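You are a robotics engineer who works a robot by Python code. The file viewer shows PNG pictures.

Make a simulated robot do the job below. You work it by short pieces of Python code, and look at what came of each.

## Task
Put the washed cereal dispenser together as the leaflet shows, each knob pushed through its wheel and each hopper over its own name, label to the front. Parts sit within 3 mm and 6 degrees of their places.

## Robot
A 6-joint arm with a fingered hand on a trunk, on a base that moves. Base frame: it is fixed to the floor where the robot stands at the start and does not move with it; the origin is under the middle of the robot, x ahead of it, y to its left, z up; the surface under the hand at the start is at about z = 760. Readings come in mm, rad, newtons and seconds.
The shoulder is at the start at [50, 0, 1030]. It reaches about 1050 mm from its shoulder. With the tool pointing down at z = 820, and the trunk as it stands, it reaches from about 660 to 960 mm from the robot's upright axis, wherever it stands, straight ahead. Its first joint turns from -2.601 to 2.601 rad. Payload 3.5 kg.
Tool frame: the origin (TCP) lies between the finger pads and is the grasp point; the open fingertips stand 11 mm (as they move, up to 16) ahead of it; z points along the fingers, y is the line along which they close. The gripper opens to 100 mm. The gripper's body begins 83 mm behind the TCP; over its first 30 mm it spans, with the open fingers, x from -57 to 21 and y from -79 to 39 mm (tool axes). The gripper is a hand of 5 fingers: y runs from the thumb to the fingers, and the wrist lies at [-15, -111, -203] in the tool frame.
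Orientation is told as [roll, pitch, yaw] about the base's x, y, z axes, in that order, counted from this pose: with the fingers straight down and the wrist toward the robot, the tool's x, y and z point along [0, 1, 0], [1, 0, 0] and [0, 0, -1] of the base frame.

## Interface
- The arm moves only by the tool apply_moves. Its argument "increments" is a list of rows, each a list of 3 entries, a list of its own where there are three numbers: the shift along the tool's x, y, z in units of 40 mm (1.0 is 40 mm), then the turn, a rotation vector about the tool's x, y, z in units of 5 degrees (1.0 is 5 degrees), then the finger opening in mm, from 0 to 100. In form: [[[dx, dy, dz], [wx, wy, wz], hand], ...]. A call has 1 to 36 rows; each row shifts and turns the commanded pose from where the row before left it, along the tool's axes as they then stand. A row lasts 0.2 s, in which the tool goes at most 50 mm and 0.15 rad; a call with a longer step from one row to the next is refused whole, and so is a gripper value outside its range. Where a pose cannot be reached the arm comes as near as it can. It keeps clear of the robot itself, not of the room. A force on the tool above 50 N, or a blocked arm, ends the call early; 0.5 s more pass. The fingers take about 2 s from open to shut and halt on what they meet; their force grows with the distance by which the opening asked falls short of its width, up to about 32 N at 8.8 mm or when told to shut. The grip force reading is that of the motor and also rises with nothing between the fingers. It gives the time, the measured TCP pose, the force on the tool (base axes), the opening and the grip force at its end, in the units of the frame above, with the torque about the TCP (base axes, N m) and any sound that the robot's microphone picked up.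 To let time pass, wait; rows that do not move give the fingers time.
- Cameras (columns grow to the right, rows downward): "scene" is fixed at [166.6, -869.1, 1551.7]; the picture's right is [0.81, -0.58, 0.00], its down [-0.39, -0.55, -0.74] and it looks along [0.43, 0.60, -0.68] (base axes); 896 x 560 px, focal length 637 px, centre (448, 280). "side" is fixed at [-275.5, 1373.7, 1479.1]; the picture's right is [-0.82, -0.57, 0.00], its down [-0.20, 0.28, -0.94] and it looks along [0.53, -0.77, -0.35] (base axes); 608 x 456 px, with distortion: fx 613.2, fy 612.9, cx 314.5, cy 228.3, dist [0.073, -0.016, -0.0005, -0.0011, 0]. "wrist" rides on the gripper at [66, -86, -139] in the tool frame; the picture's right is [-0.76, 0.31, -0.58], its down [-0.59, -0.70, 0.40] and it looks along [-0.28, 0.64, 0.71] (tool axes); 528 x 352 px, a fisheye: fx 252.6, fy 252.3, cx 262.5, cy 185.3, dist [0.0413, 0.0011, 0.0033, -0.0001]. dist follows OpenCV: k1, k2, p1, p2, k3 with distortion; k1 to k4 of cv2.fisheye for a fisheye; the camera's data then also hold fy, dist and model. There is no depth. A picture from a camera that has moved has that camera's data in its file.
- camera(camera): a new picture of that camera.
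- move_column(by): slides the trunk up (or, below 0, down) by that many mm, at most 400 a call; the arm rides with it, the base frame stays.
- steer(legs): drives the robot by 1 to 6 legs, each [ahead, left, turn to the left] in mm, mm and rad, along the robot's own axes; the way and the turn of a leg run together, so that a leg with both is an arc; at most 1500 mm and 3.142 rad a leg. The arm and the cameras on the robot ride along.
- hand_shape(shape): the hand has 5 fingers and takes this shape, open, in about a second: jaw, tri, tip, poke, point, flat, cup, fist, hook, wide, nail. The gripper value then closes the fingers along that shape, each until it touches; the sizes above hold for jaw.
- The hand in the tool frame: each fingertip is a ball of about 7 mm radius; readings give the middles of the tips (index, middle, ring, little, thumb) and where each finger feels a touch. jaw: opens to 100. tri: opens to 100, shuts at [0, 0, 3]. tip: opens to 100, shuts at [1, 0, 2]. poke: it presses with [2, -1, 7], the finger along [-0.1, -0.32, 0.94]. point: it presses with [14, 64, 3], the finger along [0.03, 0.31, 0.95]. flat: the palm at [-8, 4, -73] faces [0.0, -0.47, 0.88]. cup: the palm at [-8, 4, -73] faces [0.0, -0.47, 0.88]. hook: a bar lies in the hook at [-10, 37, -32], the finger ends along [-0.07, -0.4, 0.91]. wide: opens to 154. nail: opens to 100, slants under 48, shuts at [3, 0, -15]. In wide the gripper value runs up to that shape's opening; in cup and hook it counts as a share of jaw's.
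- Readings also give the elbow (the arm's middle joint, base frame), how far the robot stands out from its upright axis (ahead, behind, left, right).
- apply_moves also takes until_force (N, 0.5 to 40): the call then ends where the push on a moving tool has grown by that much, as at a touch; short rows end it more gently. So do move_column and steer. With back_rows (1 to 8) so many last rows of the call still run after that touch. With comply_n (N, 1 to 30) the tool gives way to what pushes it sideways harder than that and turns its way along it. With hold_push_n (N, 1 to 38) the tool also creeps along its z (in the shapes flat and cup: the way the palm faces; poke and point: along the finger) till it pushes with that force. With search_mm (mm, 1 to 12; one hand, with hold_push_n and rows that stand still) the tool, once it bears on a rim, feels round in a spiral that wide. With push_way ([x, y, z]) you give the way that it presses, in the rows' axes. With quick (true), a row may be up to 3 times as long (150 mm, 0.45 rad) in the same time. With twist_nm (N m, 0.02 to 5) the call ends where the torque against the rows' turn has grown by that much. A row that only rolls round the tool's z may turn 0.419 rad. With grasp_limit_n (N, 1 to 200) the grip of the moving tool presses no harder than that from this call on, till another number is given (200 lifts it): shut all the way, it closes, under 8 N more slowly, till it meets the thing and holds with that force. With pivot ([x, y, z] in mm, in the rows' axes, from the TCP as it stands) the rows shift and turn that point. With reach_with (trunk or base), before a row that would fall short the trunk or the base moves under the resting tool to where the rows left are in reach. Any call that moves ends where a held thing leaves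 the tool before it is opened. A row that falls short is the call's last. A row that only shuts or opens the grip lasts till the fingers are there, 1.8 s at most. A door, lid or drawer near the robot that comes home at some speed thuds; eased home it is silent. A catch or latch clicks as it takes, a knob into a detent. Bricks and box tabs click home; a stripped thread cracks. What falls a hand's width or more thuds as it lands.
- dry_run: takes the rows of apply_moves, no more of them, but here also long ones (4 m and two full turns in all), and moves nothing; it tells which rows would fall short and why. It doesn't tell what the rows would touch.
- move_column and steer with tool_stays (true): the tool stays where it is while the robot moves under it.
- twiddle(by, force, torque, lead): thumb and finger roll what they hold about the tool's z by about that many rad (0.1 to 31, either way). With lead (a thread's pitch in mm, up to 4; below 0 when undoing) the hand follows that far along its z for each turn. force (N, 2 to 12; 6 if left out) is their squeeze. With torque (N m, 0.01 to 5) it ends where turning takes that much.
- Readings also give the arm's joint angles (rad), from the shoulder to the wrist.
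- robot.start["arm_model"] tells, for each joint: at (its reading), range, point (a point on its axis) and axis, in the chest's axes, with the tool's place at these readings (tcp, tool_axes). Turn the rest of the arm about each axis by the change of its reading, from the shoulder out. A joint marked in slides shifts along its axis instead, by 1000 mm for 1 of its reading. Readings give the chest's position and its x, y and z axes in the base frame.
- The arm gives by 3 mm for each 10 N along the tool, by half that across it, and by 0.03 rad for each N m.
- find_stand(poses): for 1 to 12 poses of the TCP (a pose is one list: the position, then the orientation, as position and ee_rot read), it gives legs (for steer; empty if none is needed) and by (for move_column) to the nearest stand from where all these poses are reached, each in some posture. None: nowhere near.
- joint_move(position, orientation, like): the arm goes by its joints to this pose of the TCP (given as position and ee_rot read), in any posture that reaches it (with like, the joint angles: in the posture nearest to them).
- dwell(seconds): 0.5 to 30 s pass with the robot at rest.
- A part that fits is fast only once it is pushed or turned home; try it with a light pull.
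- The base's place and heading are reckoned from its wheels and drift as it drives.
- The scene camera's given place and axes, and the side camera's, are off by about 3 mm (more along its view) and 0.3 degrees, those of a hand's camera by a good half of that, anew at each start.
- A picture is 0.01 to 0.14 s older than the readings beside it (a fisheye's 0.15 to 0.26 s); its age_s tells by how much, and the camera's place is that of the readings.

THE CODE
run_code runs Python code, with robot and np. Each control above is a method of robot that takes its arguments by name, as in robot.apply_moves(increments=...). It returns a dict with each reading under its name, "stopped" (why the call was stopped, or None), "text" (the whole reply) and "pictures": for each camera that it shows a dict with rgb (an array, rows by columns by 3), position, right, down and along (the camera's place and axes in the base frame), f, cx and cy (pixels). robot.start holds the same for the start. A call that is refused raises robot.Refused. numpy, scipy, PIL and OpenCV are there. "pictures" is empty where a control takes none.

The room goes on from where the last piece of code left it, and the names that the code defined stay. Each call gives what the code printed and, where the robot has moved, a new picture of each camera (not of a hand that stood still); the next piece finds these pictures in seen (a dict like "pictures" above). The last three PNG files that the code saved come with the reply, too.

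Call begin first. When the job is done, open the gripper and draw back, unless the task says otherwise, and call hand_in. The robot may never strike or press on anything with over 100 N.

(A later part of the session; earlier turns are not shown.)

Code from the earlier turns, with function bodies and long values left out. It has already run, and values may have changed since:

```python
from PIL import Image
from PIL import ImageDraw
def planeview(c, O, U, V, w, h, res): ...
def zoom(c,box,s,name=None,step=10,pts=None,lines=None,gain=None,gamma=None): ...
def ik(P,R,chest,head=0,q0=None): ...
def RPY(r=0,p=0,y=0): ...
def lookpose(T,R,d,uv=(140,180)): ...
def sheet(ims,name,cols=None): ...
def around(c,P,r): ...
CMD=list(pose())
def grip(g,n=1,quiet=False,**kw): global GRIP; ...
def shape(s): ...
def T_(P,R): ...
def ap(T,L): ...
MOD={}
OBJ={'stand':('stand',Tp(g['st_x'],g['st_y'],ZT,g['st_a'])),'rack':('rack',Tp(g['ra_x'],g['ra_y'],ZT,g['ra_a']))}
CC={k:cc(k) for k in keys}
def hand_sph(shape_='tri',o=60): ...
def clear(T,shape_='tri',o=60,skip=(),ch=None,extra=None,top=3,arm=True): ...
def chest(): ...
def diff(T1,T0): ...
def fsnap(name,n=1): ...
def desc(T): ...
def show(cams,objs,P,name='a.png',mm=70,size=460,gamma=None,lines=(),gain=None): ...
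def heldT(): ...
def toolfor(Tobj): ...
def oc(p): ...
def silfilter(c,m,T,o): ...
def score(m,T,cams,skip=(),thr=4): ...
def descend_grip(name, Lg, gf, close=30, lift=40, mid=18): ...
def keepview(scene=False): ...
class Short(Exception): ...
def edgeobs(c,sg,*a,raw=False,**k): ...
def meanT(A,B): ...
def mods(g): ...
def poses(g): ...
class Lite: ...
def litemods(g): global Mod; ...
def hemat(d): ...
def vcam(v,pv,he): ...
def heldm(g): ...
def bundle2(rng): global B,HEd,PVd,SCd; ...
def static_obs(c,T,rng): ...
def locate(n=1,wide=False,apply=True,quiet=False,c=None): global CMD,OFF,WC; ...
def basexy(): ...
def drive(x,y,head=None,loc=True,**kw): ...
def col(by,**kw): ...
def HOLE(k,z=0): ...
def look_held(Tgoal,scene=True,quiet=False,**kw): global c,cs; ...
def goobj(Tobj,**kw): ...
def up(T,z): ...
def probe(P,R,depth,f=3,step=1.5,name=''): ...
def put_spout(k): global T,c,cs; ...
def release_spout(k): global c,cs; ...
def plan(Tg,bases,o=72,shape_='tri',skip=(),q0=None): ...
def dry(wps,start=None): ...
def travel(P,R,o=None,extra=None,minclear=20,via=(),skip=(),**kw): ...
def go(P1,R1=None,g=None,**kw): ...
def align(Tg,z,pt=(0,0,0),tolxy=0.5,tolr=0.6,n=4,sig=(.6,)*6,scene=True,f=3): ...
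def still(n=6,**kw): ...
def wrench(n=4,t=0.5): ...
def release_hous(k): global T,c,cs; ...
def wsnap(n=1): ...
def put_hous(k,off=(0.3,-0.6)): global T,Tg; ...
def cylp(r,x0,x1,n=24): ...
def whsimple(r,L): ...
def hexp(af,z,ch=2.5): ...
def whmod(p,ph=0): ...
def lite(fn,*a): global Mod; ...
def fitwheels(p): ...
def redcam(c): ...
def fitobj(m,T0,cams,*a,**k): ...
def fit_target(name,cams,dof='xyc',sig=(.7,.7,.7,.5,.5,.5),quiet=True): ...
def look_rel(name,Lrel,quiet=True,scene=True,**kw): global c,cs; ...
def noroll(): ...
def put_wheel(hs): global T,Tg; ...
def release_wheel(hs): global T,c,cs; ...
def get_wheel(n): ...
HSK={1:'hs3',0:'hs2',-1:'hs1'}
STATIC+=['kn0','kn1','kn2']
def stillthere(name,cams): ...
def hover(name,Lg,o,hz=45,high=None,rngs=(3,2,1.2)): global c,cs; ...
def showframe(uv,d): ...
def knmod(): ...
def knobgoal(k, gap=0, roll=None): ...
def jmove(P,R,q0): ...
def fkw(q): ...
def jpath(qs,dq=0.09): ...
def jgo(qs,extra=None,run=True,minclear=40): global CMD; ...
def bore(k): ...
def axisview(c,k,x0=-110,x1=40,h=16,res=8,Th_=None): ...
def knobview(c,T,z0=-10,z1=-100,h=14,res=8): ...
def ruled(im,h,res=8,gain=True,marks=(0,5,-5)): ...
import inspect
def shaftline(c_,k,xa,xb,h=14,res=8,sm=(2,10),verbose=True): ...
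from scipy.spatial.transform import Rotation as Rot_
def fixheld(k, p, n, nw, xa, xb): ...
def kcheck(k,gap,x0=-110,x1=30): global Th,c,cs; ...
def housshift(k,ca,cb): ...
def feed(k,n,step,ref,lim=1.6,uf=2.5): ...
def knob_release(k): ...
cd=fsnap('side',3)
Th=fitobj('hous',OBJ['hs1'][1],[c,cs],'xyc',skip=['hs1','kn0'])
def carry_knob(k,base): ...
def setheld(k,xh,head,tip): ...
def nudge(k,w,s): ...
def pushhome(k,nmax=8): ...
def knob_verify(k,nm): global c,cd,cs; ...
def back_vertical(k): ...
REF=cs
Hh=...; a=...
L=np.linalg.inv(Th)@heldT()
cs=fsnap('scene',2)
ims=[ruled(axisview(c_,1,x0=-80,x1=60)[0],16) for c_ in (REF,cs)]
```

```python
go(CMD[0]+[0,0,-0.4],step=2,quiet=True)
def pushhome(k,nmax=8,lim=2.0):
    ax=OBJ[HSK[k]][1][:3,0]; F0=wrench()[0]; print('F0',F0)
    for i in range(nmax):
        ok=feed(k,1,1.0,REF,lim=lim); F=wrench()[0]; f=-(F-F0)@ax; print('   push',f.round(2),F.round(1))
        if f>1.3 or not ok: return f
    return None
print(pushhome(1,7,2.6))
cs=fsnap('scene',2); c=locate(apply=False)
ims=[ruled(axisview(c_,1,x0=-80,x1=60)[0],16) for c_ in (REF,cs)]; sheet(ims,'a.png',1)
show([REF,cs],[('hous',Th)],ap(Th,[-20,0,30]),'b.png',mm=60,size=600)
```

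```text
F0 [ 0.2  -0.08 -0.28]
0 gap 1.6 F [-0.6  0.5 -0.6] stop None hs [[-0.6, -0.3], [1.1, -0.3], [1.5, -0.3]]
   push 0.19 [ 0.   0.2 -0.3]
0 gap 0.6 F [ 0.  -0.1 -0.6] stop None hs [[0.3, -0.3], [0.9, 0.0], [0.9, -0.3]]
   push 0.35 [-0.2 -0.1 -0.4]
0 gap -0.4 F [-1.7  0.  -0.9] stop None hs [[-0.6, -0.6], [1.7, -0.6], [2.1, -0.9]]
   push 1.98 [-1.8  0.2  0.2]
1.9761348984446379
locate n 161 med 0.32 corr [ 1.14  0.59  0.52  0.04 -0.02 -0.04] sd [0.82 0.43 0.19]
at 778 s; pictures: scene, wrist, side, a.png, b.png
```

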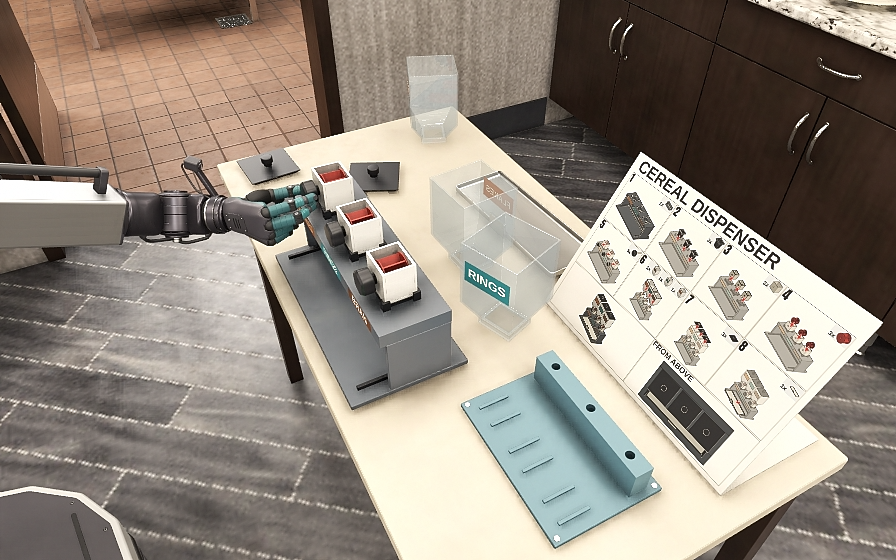

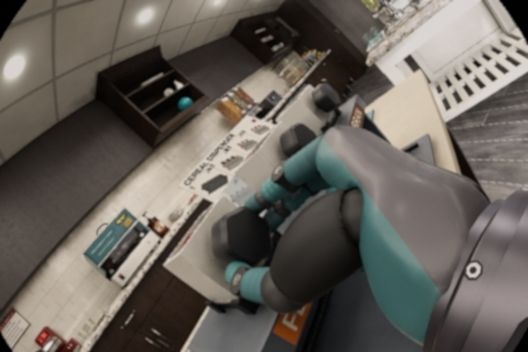

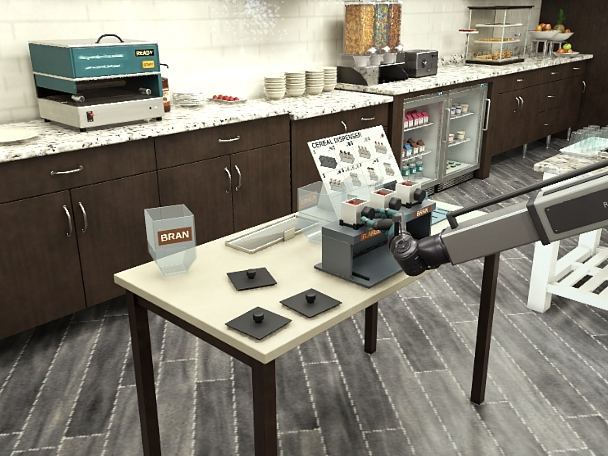

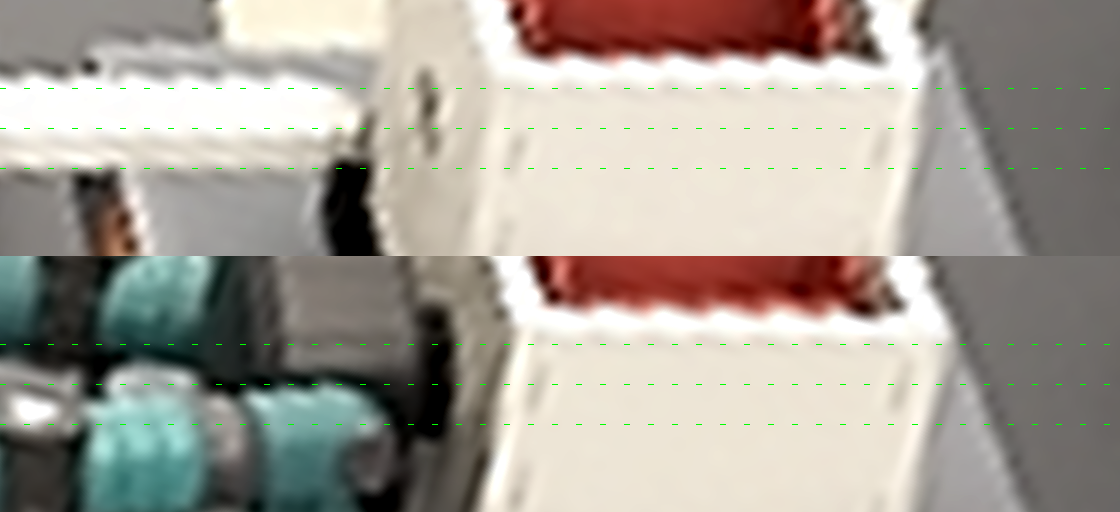

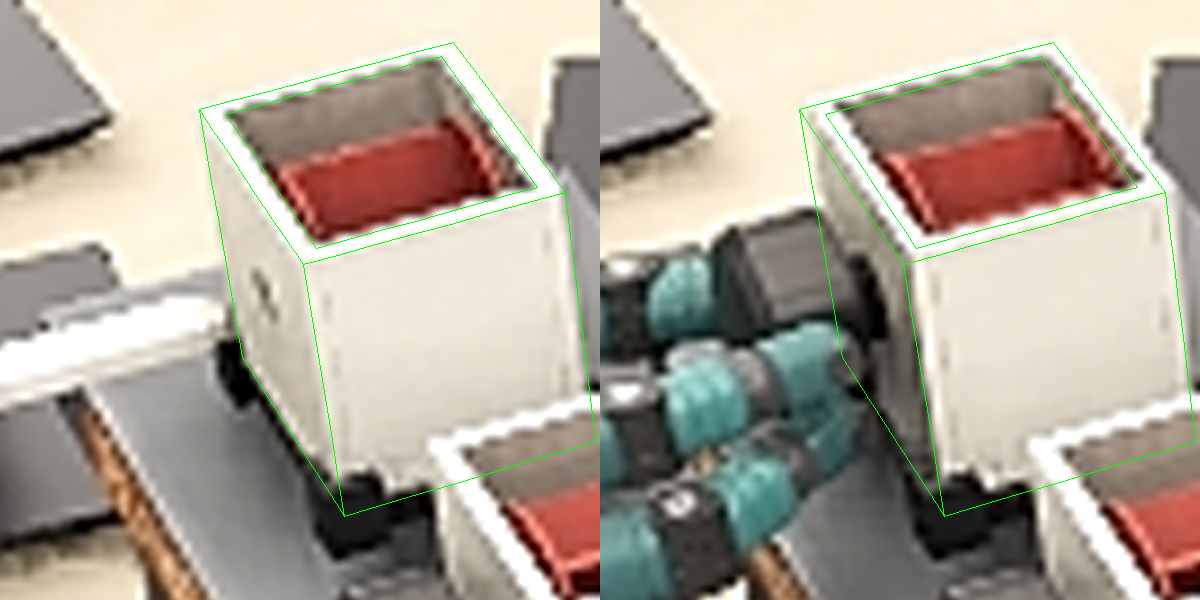

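```python
STATIC.remove('hs3')
knob_release(1)
knob_verify(1,'kn2')
STATIC.append('hs3')
Th=fitobj('hous',OBJ['hs3'][1],[c,cs,cd],'xyzabc',skip=['hs3','kn2']); print(diff(Th,HOLE(1,8)))
```

```text
[(8.6, 'stand', [-8, 33, 4]), (20.0, 'sp1', [0, -34, 3]), (45.9, 'hs2', [-8, 39, -9])]
stop None | p [486.8, -17.8, 933.6] rpy [ 91.4  -6.6 -97. ] | F [-0.4, 0.3, 0.3] T [0.01, 0.01, -0.02] | open 52.9 gf 0.1 | q [-0.141, 1.089, 0.0, 0.182, 1.147, 1.054, 0.548] | t 780.0
   tips [[8.1, 33.2, 3.8], [-8.6, 33.7, 4.0], [-24.1, -16.4, -41.7], [-34.3, -16.1, -49.9], [0.0, -34.3, 2.5]]
None
locate n 91 med 0.38 corr [ 0.19  1.02  0.28 -0.08  0.02 -0.05] sd [0.88 0.64 0.42]
fit hous d [ 0.87 -0.04  0.    0.    0.   -1.1 ] sd [0.21 0.23 0.52] [(77, 0.47), (94, 0.26)]
[539.5  -13.41 909.37   0.     0.    -8.97] [ 0.87 -0.04  0.    0.    0.   -1.1 ]
fit knobf d [ 0.43 -0.88 -0.13  0.    0.    0.  ] sd [0.38 0.32 0.21] [(45, 0.34), (21, 0.34)]
[[-53.53  -2.3   28.81]
 [-26.34  -1.69  28.94]]
fit hous d [ 0.13 -0.18 -0.73 -0.83 -0.1   0.26] sd [0.26 0.24 0.13 0.33 0.33 0.56] [(76, 0.23), (86, 0.38), (33, 0.51)]
[ 0.89 -1.14 -0.73 -0.83 -0.1  -0.74]
at 783 s; pictures: scene, wrist, side, b.png, a.png
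```

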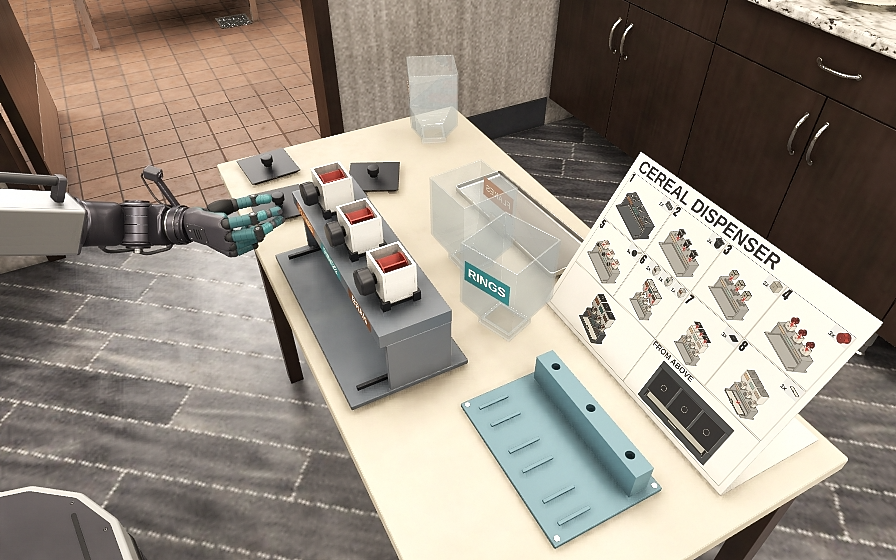

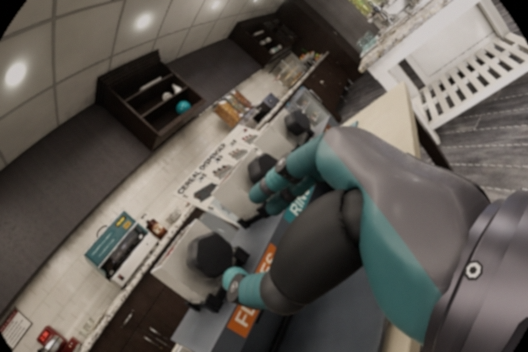

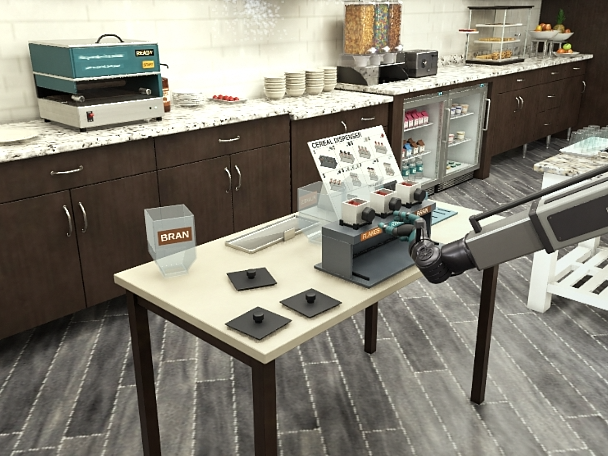

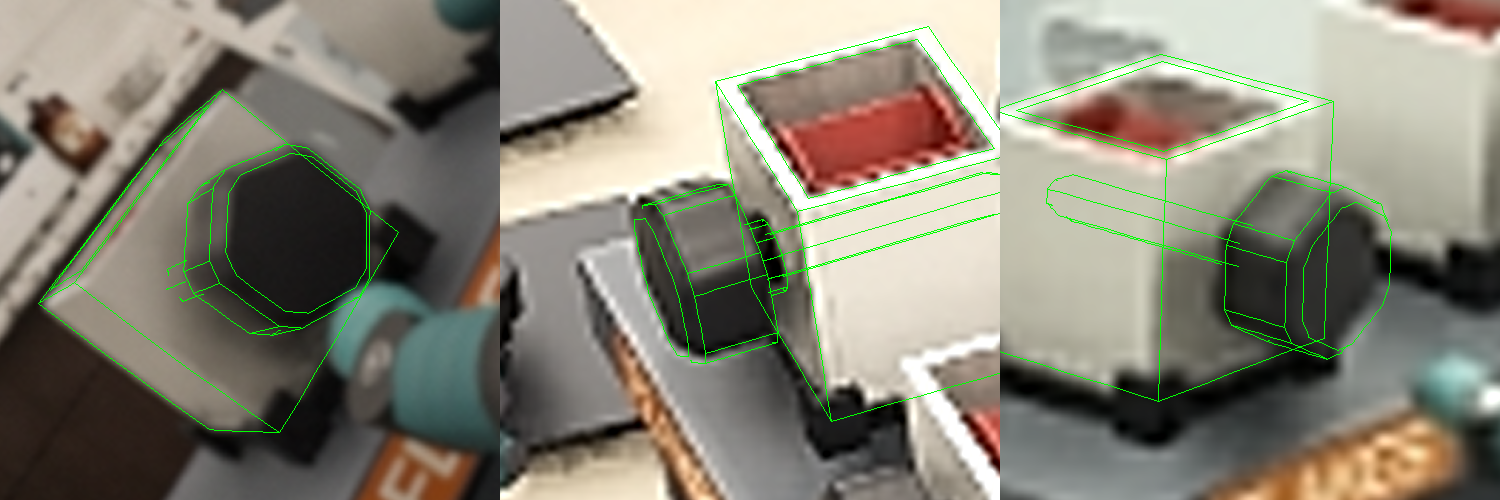

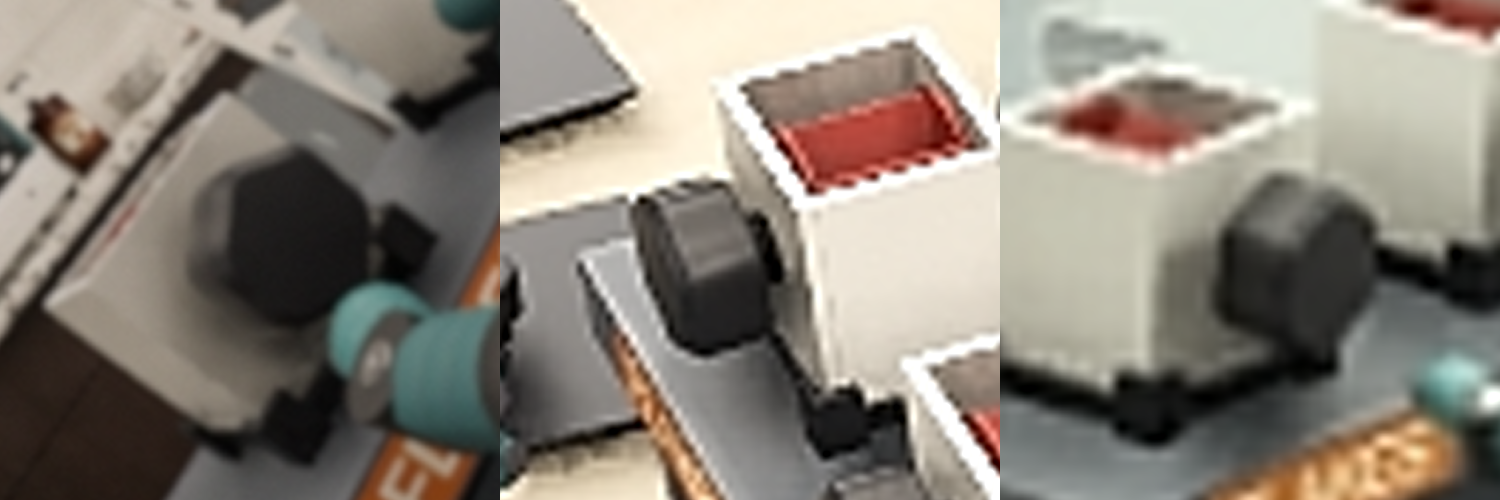

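```python
back_vertical(1)
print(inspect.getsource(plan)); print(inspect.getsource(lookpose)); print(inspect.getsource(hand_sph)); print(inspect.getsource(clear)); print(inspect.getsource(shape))
print(MOD['hop'].sg, {k:desc(v[1]) for k,v in OBJ.items() if k.startswith('hop')})
print(robot.start['arm_model'])
```

```text
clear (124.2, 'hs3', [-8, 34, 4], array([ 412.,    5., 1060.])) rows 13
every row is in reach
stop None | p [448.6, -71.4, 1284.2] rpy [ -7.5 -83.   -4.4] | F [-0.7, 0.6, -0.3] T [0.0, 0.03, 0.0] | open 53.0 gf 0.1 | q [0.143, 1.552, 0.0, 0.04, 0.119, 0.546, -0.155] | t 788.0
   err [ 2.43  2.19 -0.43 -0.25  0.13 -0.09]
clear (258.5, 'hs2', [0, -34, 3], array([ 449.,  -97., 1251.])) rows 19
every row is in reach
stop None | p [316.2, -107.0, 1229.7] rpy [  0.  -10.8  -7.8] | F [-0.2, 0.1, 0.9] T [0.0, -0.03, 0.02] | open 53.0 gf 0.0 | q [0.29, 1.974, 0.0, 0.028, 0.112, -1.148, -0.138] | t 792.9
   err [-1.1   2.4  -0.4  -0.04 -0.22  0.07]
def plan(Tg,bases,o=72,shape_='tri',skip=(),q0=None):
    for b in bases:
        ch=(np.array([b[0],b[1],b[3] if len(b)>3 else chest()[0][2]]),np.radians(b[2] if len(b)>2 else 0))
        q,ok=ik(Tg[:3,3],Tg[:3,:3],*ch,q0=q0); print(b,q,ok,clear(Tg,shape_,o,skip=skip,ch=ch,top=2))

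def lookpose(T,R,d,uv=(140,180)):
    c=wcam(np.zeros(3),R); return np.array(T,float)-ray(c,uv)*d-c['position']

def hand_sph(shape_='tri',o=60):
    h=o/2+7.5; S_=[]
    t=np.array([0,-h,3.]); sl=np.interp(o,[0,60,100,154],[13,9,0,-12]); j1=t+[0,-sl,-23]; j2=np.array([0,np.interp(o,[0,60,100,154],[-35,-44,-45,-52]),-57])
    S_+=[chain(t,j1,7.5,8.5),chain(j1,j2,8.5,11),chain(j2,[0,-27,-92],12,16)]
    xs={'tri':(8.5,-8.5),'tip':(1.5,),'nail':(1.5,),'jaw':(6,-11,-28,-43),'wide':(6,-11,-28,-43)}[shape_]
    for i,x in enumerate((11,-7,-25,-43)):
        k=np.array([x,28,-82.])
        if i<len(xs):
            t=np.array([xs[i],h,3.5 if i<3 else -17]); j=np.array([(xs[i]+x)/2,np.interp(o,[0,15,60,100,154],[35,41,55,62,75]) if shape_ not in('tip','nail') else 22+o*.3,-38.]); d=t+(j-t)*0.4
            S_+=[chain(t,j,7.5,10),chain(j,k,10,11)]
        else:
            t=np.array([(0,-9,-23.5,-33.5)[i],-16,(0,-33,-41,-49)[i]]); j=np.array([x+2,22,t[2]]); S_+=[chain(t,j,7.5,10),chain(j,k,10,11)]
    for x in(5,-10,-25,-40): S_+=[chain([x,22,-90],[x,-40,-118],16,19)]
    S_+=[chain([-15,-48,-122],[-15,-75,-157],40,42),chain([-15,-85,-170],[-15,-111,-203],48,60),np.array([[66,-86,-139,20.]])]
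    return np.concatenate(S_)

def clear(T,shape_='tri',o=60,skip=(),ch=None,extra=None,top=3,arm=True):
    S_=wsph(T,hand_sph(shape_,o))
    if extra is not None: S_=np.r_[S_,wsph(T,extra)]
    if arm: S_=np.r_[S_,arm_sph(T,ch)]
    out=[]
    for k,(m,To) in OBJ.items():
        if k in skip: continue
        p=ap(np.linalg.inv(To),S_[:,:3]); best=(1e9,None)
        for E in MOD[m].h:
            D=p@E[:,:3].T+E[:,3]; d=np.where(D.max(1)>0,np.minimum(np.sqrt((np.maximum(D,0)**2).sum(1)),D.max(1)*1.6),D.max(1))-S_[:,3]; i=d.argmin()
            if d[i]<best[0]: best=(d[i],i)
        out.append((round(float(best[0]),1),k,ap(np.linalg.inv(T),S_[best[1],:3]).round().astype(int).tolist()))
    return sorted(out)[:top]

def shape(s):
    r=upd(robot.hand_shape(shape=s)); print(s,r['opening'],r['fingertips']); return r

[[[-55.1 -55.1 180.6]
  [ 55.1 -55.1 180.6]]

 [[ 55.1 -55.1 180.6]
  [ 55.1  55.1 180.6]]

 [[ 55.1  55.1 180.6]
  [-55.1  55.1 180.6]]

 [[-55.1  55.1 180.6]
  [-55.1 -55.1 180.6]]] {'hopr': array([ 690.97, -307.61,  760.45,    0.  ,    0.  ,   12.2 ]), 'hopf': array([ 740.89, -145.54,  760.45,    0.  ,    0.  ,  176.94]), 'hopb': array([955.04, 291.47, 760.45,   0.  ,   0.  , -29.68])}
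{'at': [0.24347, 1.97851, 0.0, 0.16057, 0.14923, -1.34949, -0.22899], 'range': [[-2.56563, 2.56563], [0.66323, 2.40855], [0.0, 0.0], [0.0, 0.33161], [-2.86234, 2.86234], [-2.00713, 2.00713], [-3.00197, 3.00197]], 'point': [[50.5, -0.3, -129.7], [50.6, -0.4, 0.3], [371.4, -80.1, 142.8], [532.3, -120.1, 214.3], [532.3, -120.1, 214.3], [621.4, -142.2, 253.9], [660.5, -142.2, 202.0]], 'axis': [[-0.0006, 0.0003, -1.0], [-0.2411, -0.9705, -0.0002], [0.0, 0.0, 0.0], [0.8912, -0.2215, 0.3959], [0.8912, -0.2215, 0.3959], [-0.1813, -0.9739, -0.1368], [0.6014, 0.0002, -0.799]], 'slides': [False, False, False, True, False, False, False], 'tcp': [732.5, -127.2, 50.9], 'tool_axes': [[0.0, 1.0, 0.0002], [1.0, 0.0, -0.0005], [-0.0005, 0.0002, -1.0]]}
at 793 s; pictures: scene, wrist, side
```

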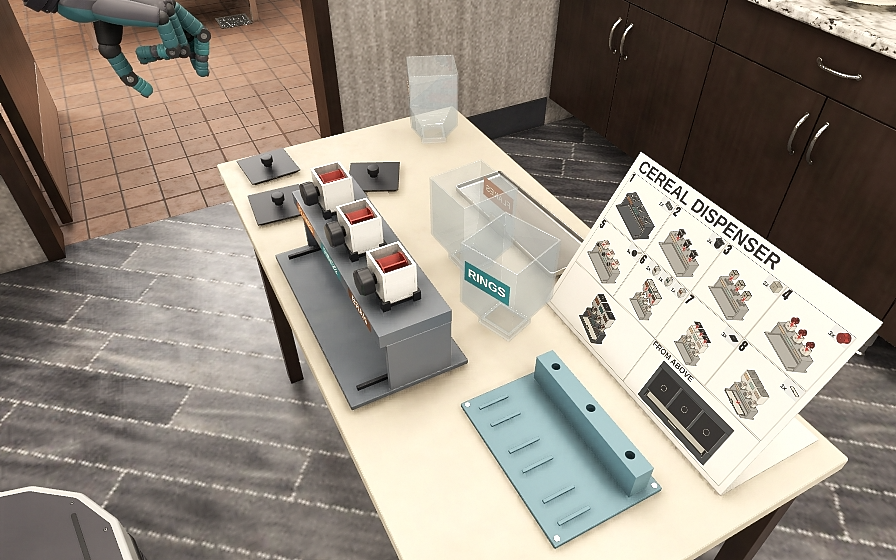

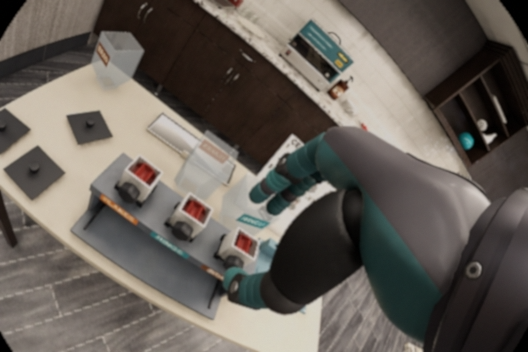

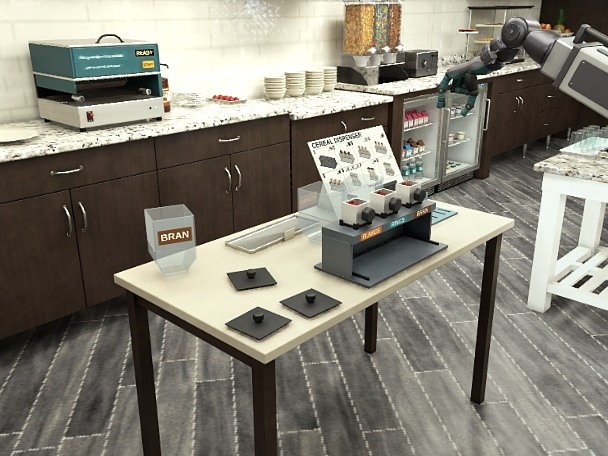

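```python
cs=fsnap('scene',8); cd=fsnap('side',8); CC['sc_k']=cs; CC['sd_k']=cd
zoom(cs,(420,150,590,345),6,'a.png',step=10,gain=True)
sheet([zoom(cd,(330,185,440,235),10,step=0,gain=True),zoom(cs,(290,155,430,315),5,step=0)],'b.png',1)
shape('wide')
for g in (154,140,130,120,110,100):
    r=grip(g,n=2,quiet=True); print(g,r['opening'],r['fingertips'])
grip(140,n=2,quiet=True)
sheet([zoom(cs,(400,45,470,150),7,step=10,gain=True),zoom(cd,(135,195,205,285),8,step=10,gain=True)],'c.png',2)
```

```text
wide 150.8 [[5.8, 81.5, -18.4], [-11.3, 81.6, -12.9], [-28.6, 76.7, -14.3], [-47.1, 66.5, -31.7], [-0.8, -84.2, -12.1]]
154 153.1 [[6.0, 82.4, -19.4], [-11.4, 84.0, -15.6], [-28.3, 84.2, -18.6], [-47.3, 75.7, -42.2], [0.5, -85.0, -14.1]]
140 137.7 [[7.1, 75.2, -13.4], [-10.9, 76.8, -9.6], [-27.8, 78.8, -12.9], [-44.6, 71.2, -36.1], [-0.3, -76.5, -8.4]]
130 128.5 [[5.6, 70.8, -9.3], [-11.3, 71.7, -6.3], [-29.4, 72.6, -9.5], [-44.4, 67.1, -31.1], [0.1, -72.4, -4.0]]
120 118.9 [[6.4, 65.9, -6.4], [-10.5, 66.9, -2.0], [-27.3, 68.5, -5.5], [-42.8, 63.4, -27.9], [0.3, -67.9, -1.3]]
110 109.5 [[5.3, 61.5, -2.6], [-10.6, 62.3, 0.7], [-26.5, 63.5, -3.2], [-42.5, 59.3, -24.0], [-0.5, -62.1, 1.5]]
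100 97.7 [[6.2, 54.1, 1.7], [-11.1, 56.7, 4.3], [-26.7, 58.2, 0.5], [-43.9, 53.2, -21.2], [0.0, -52.9, 2.7]]
at 802 s; pictures: scene, wrist, side, a.png, b.png, c.png
```

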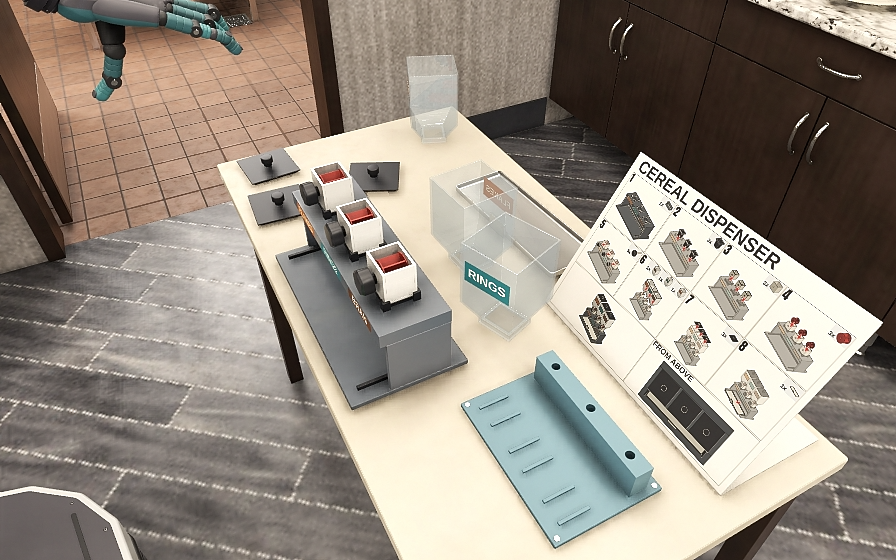

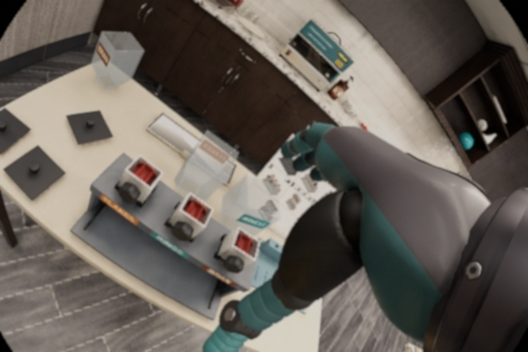

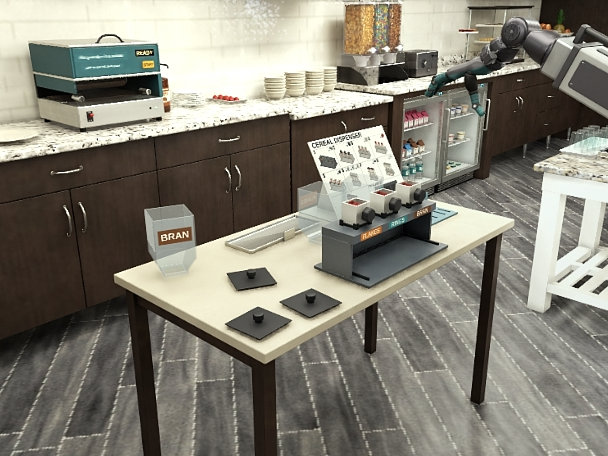

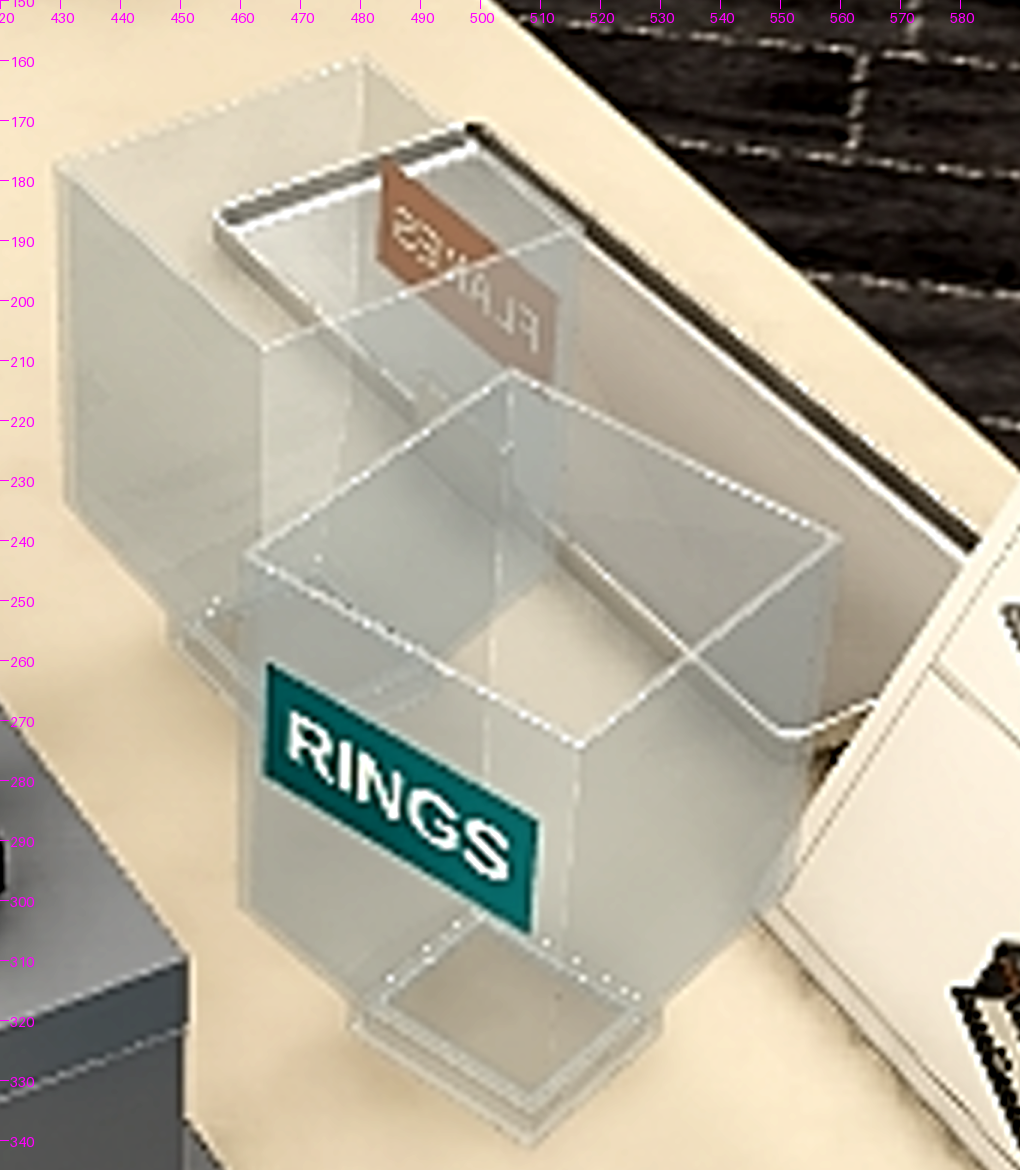

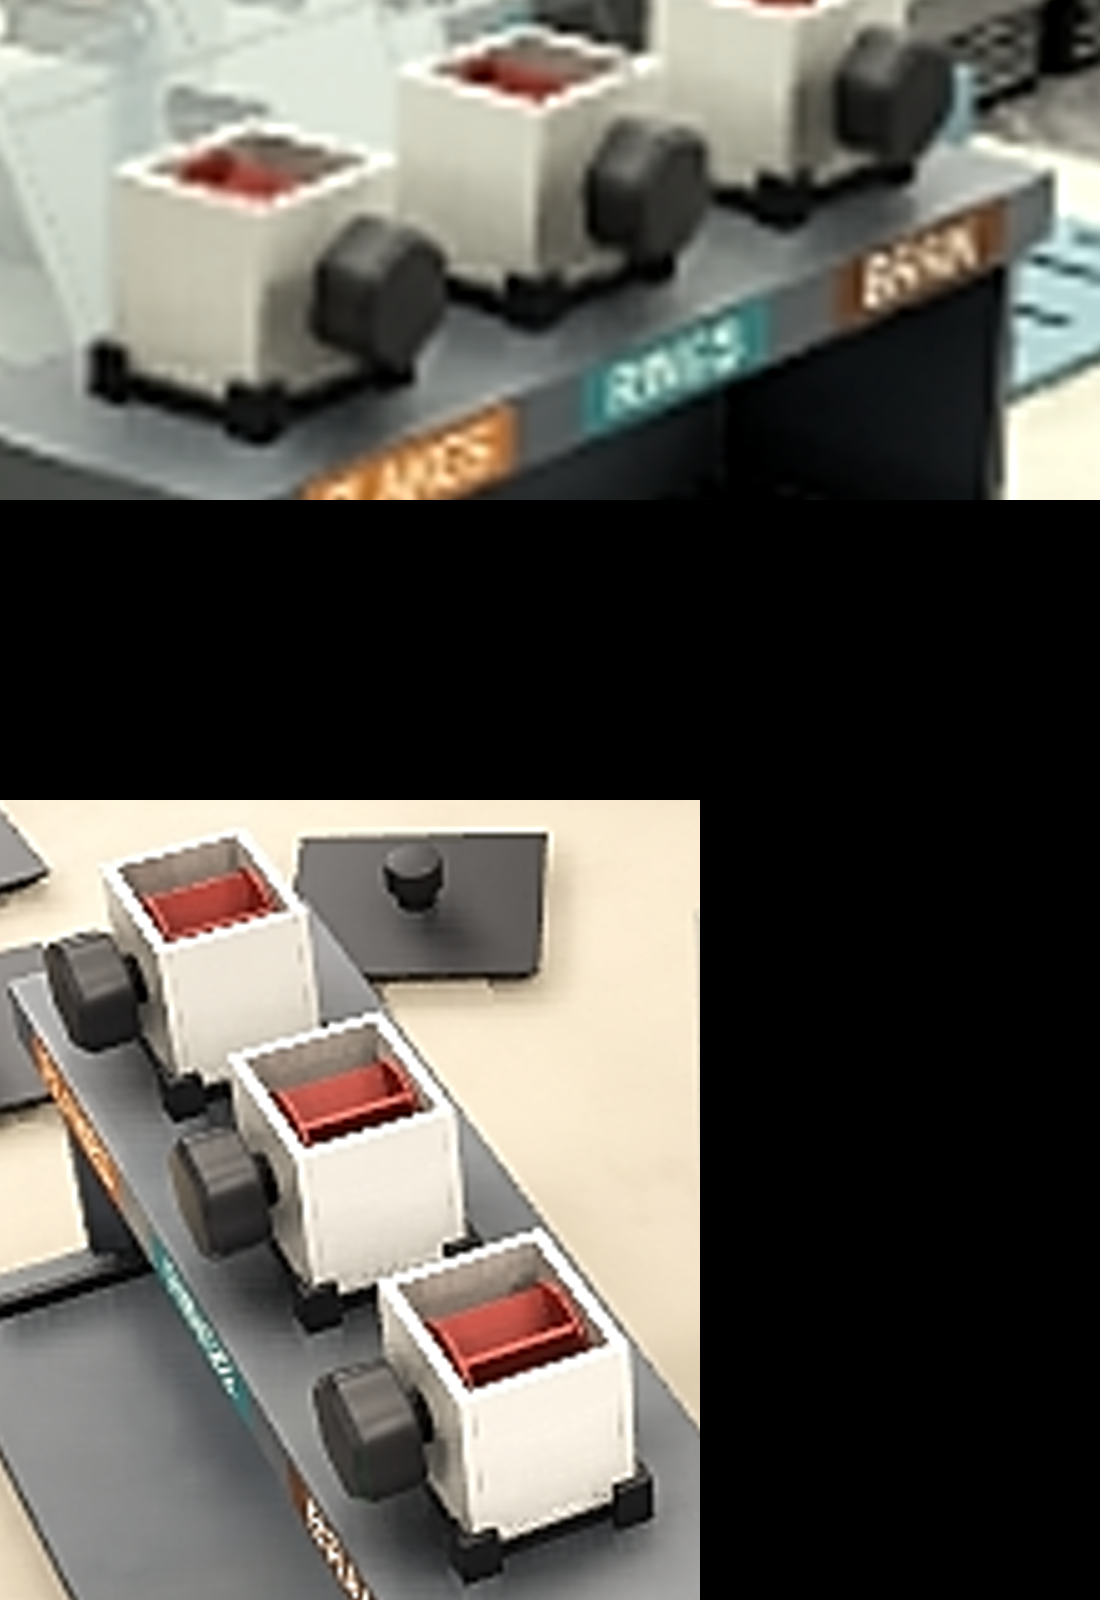

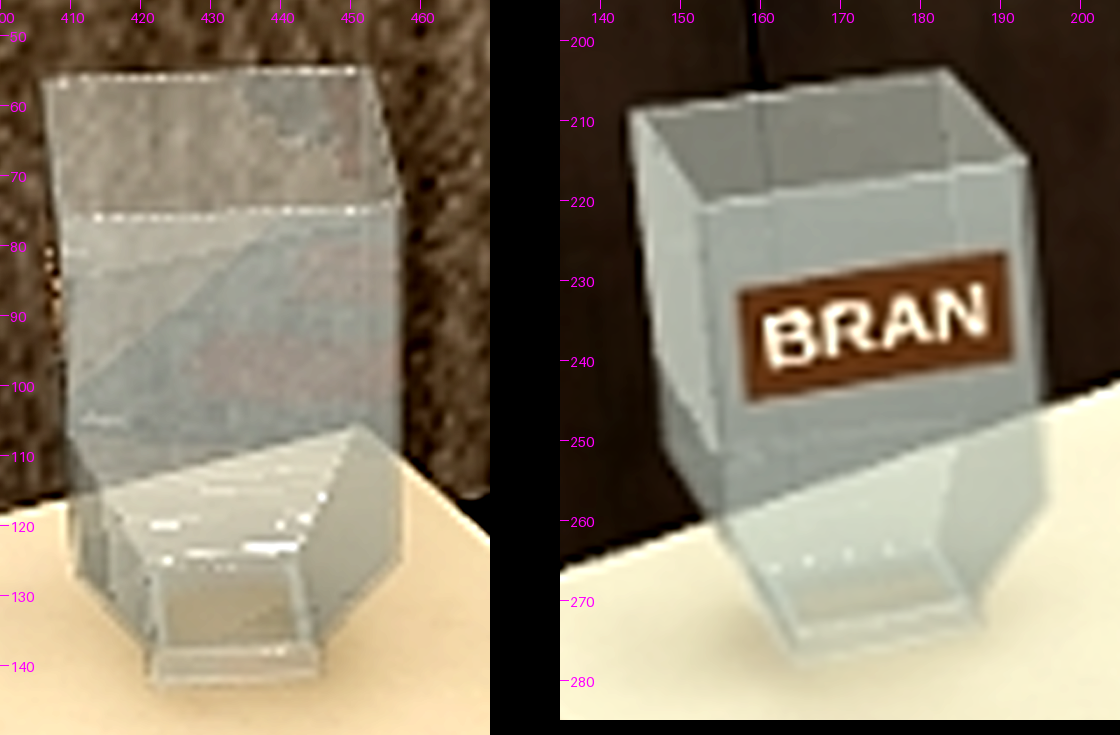

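```python
drive(-150,-150)
R=RPY(0,0,-35); travel(np.array([520,-400,1130.]),R,o=110); grip(110,n=2); c=locate()
cs=fsnap('scene',3); T=T_(*CMD)
ims=[]
for xx in (0,-43):
    im=planeview(cs,ap(T,[xx,-110,-120]),T[:3,1],T[:3,2],220,150,4); I=Image.fromarray(im); d=ImageDraw.Draw(I)
    for y in(-55,55): d.line([((y+110)*4,(120-40)*4),((y+110)*4,150*4)],fill=(0,255,0))
    for z in(-40,-30,-20,-10,0): d.line([((-55+110)*4,(120+z)*4),((-50+110)*4,(120+z)*4)],fill=(0,255,0)); d.line([((50+110)*4,(120+z)*4),((55+110)*4,(120+z)*4)],fill=(0,255,0))
    ims.append(I)
sheet(ims,'a.png',2)
cd=fsnap('side',4); zoom(cd,around(cd,ap(T,[0,0,-40]),50),8,'b.png',step=0,lines=[ap(T,[[x,s*55,-40],[x,s*55,20]]) for s in(1,-1) for x in (0,)])
```

```text
stop None | p [490.6, -283.0, 1230.4] rpy [  0.1 -10.7  -8. ] | F [-0.8, -0.6, -0.2] T [0.0, -0.01, -0.02] | open 140.0 gf 0.1 | q [0.29, 1.974, 0.0, 0.028, 0.112, -1.148, -0.138] | t 804.5
   base [-149.95 -151.3     0.93]
locate n 309 med 0.26 corr [-5.72  2.31 -0.79 -0.11  0.05 -0.24] sd [0.44 0.54 0.51]
   OFF [ 4.78  5.4   0.    0.    0.   -0.12] base [-154.13 -146.57    0.68]
stop None | p [516.2, -404.5, 1131.4] rpy [  0.1   0.1 -34.9] | F [-0.7, 0.0, -0.7] T [0.0, 0.01, -0.01] | open 109.4 gf 0.0 | q [0.384, 1.789, 0.0, 0.096, -0.157, -1.166, 0.255] | t 807.2
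   tips [[5.9, 59.5, -3.4], [-10.2, 62.1, 1.4], [-26.9, 63.5, -2.8], [-43.3, 58.5, -23.9], [0.2, -63.1, -0.1]]
locate n 202 med 0.17 corr [ 0.23  0.32  0.73  0.09  0.18 -0.05] sd [0.36 0.4  0.54]
at 808 s; pictures: scene, wrist, side, a.png, b.png
```

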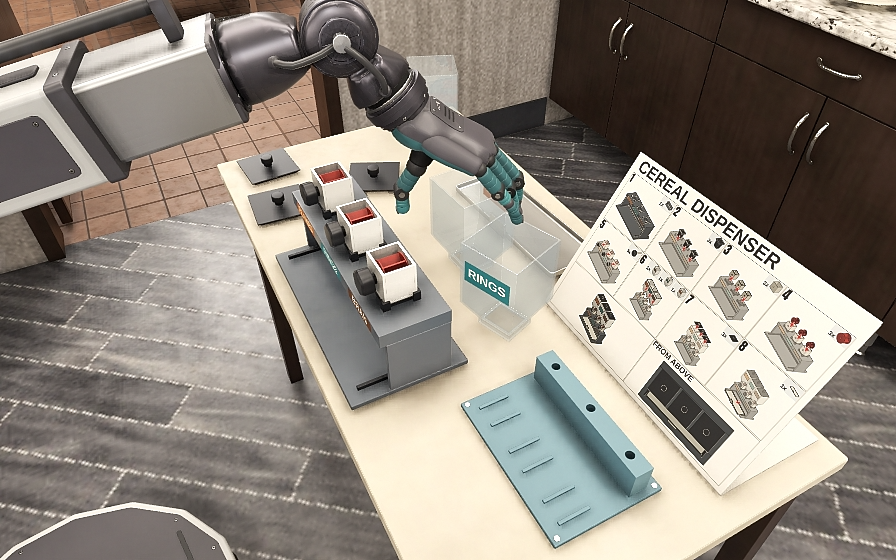

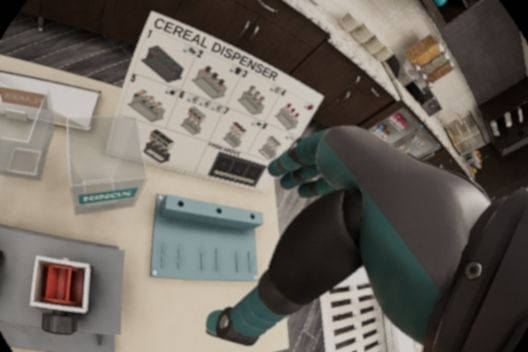

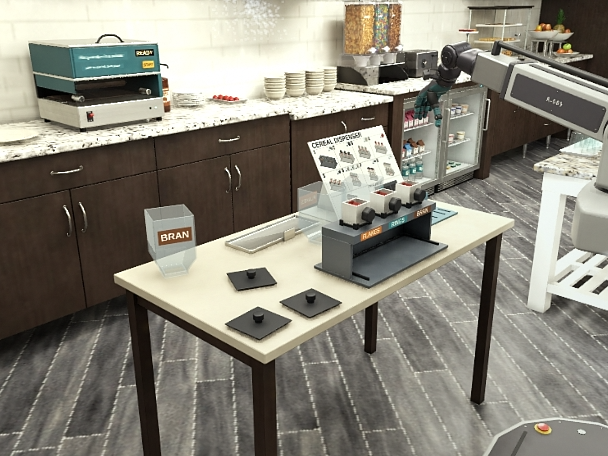

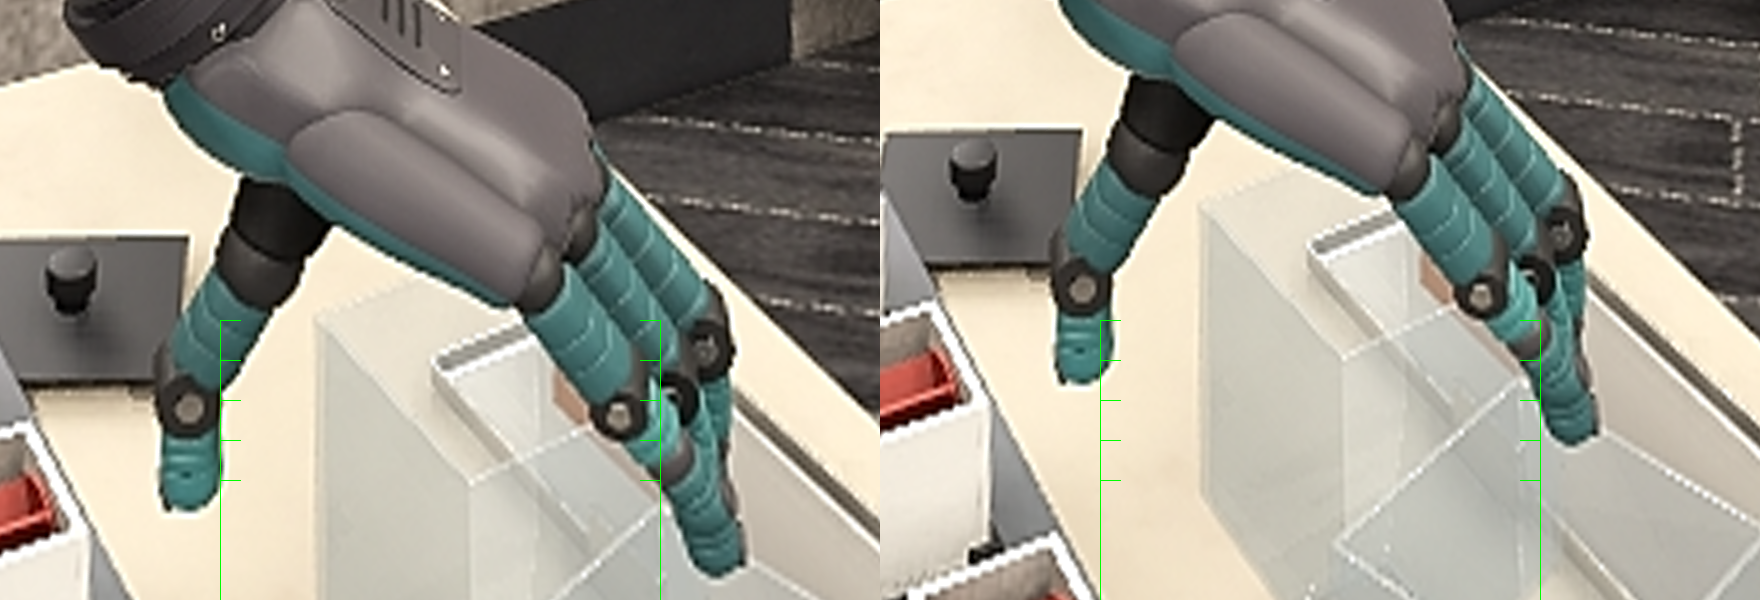

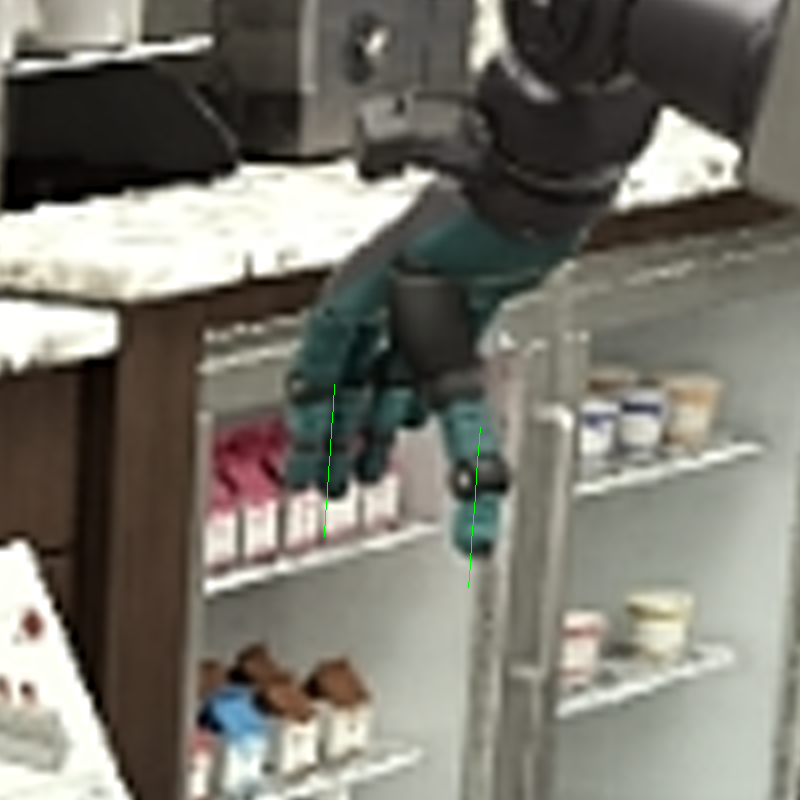

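```python
CC['h0']=locate(3,quiet=True)
grip(130,n=2,quiet=True)
Tr=OBJ['hopr'][1]
views=[('h1',ap(Tr,[0,0,60]),RPY(0,0,-20),260,(130,200)),('h2',ap(Tr,[0,0,60]),RPY(0,0,25),270,(150,240))]
for nm,Pt,R,d,uv in views:
    P=lookpose(Pt,R,d,uv); print(nm,P,clear(T_(P,R),'wide',130), ik(P,R,*chest()))
```

```text
h1 [ 651.88 -389.72  921.65] [(34.0, 'stand', [0, -72, 3]), (38.0, 'hopr', [8, 70, -29]), (83.9, 'hs1', [0, -72, 3])] (array([ 0.34,  1.45,  0.  ,  0.21, -0.02, -0.8 ,  0.03]), True)
h2 [ 720.01 -351.11  938.96] [(0.7, 'hopr', [0, -71, -2]), (78.5, 'leaf', [-28, 72, 4]), (102.7, 'hopf', [7, 71, -10])] (array([ 0.36,  1.48,  0.  ,  0.3 ,  0.51, -1.06, -0.94]), True)
at 809 s; pictures: scene, wrist, side
```

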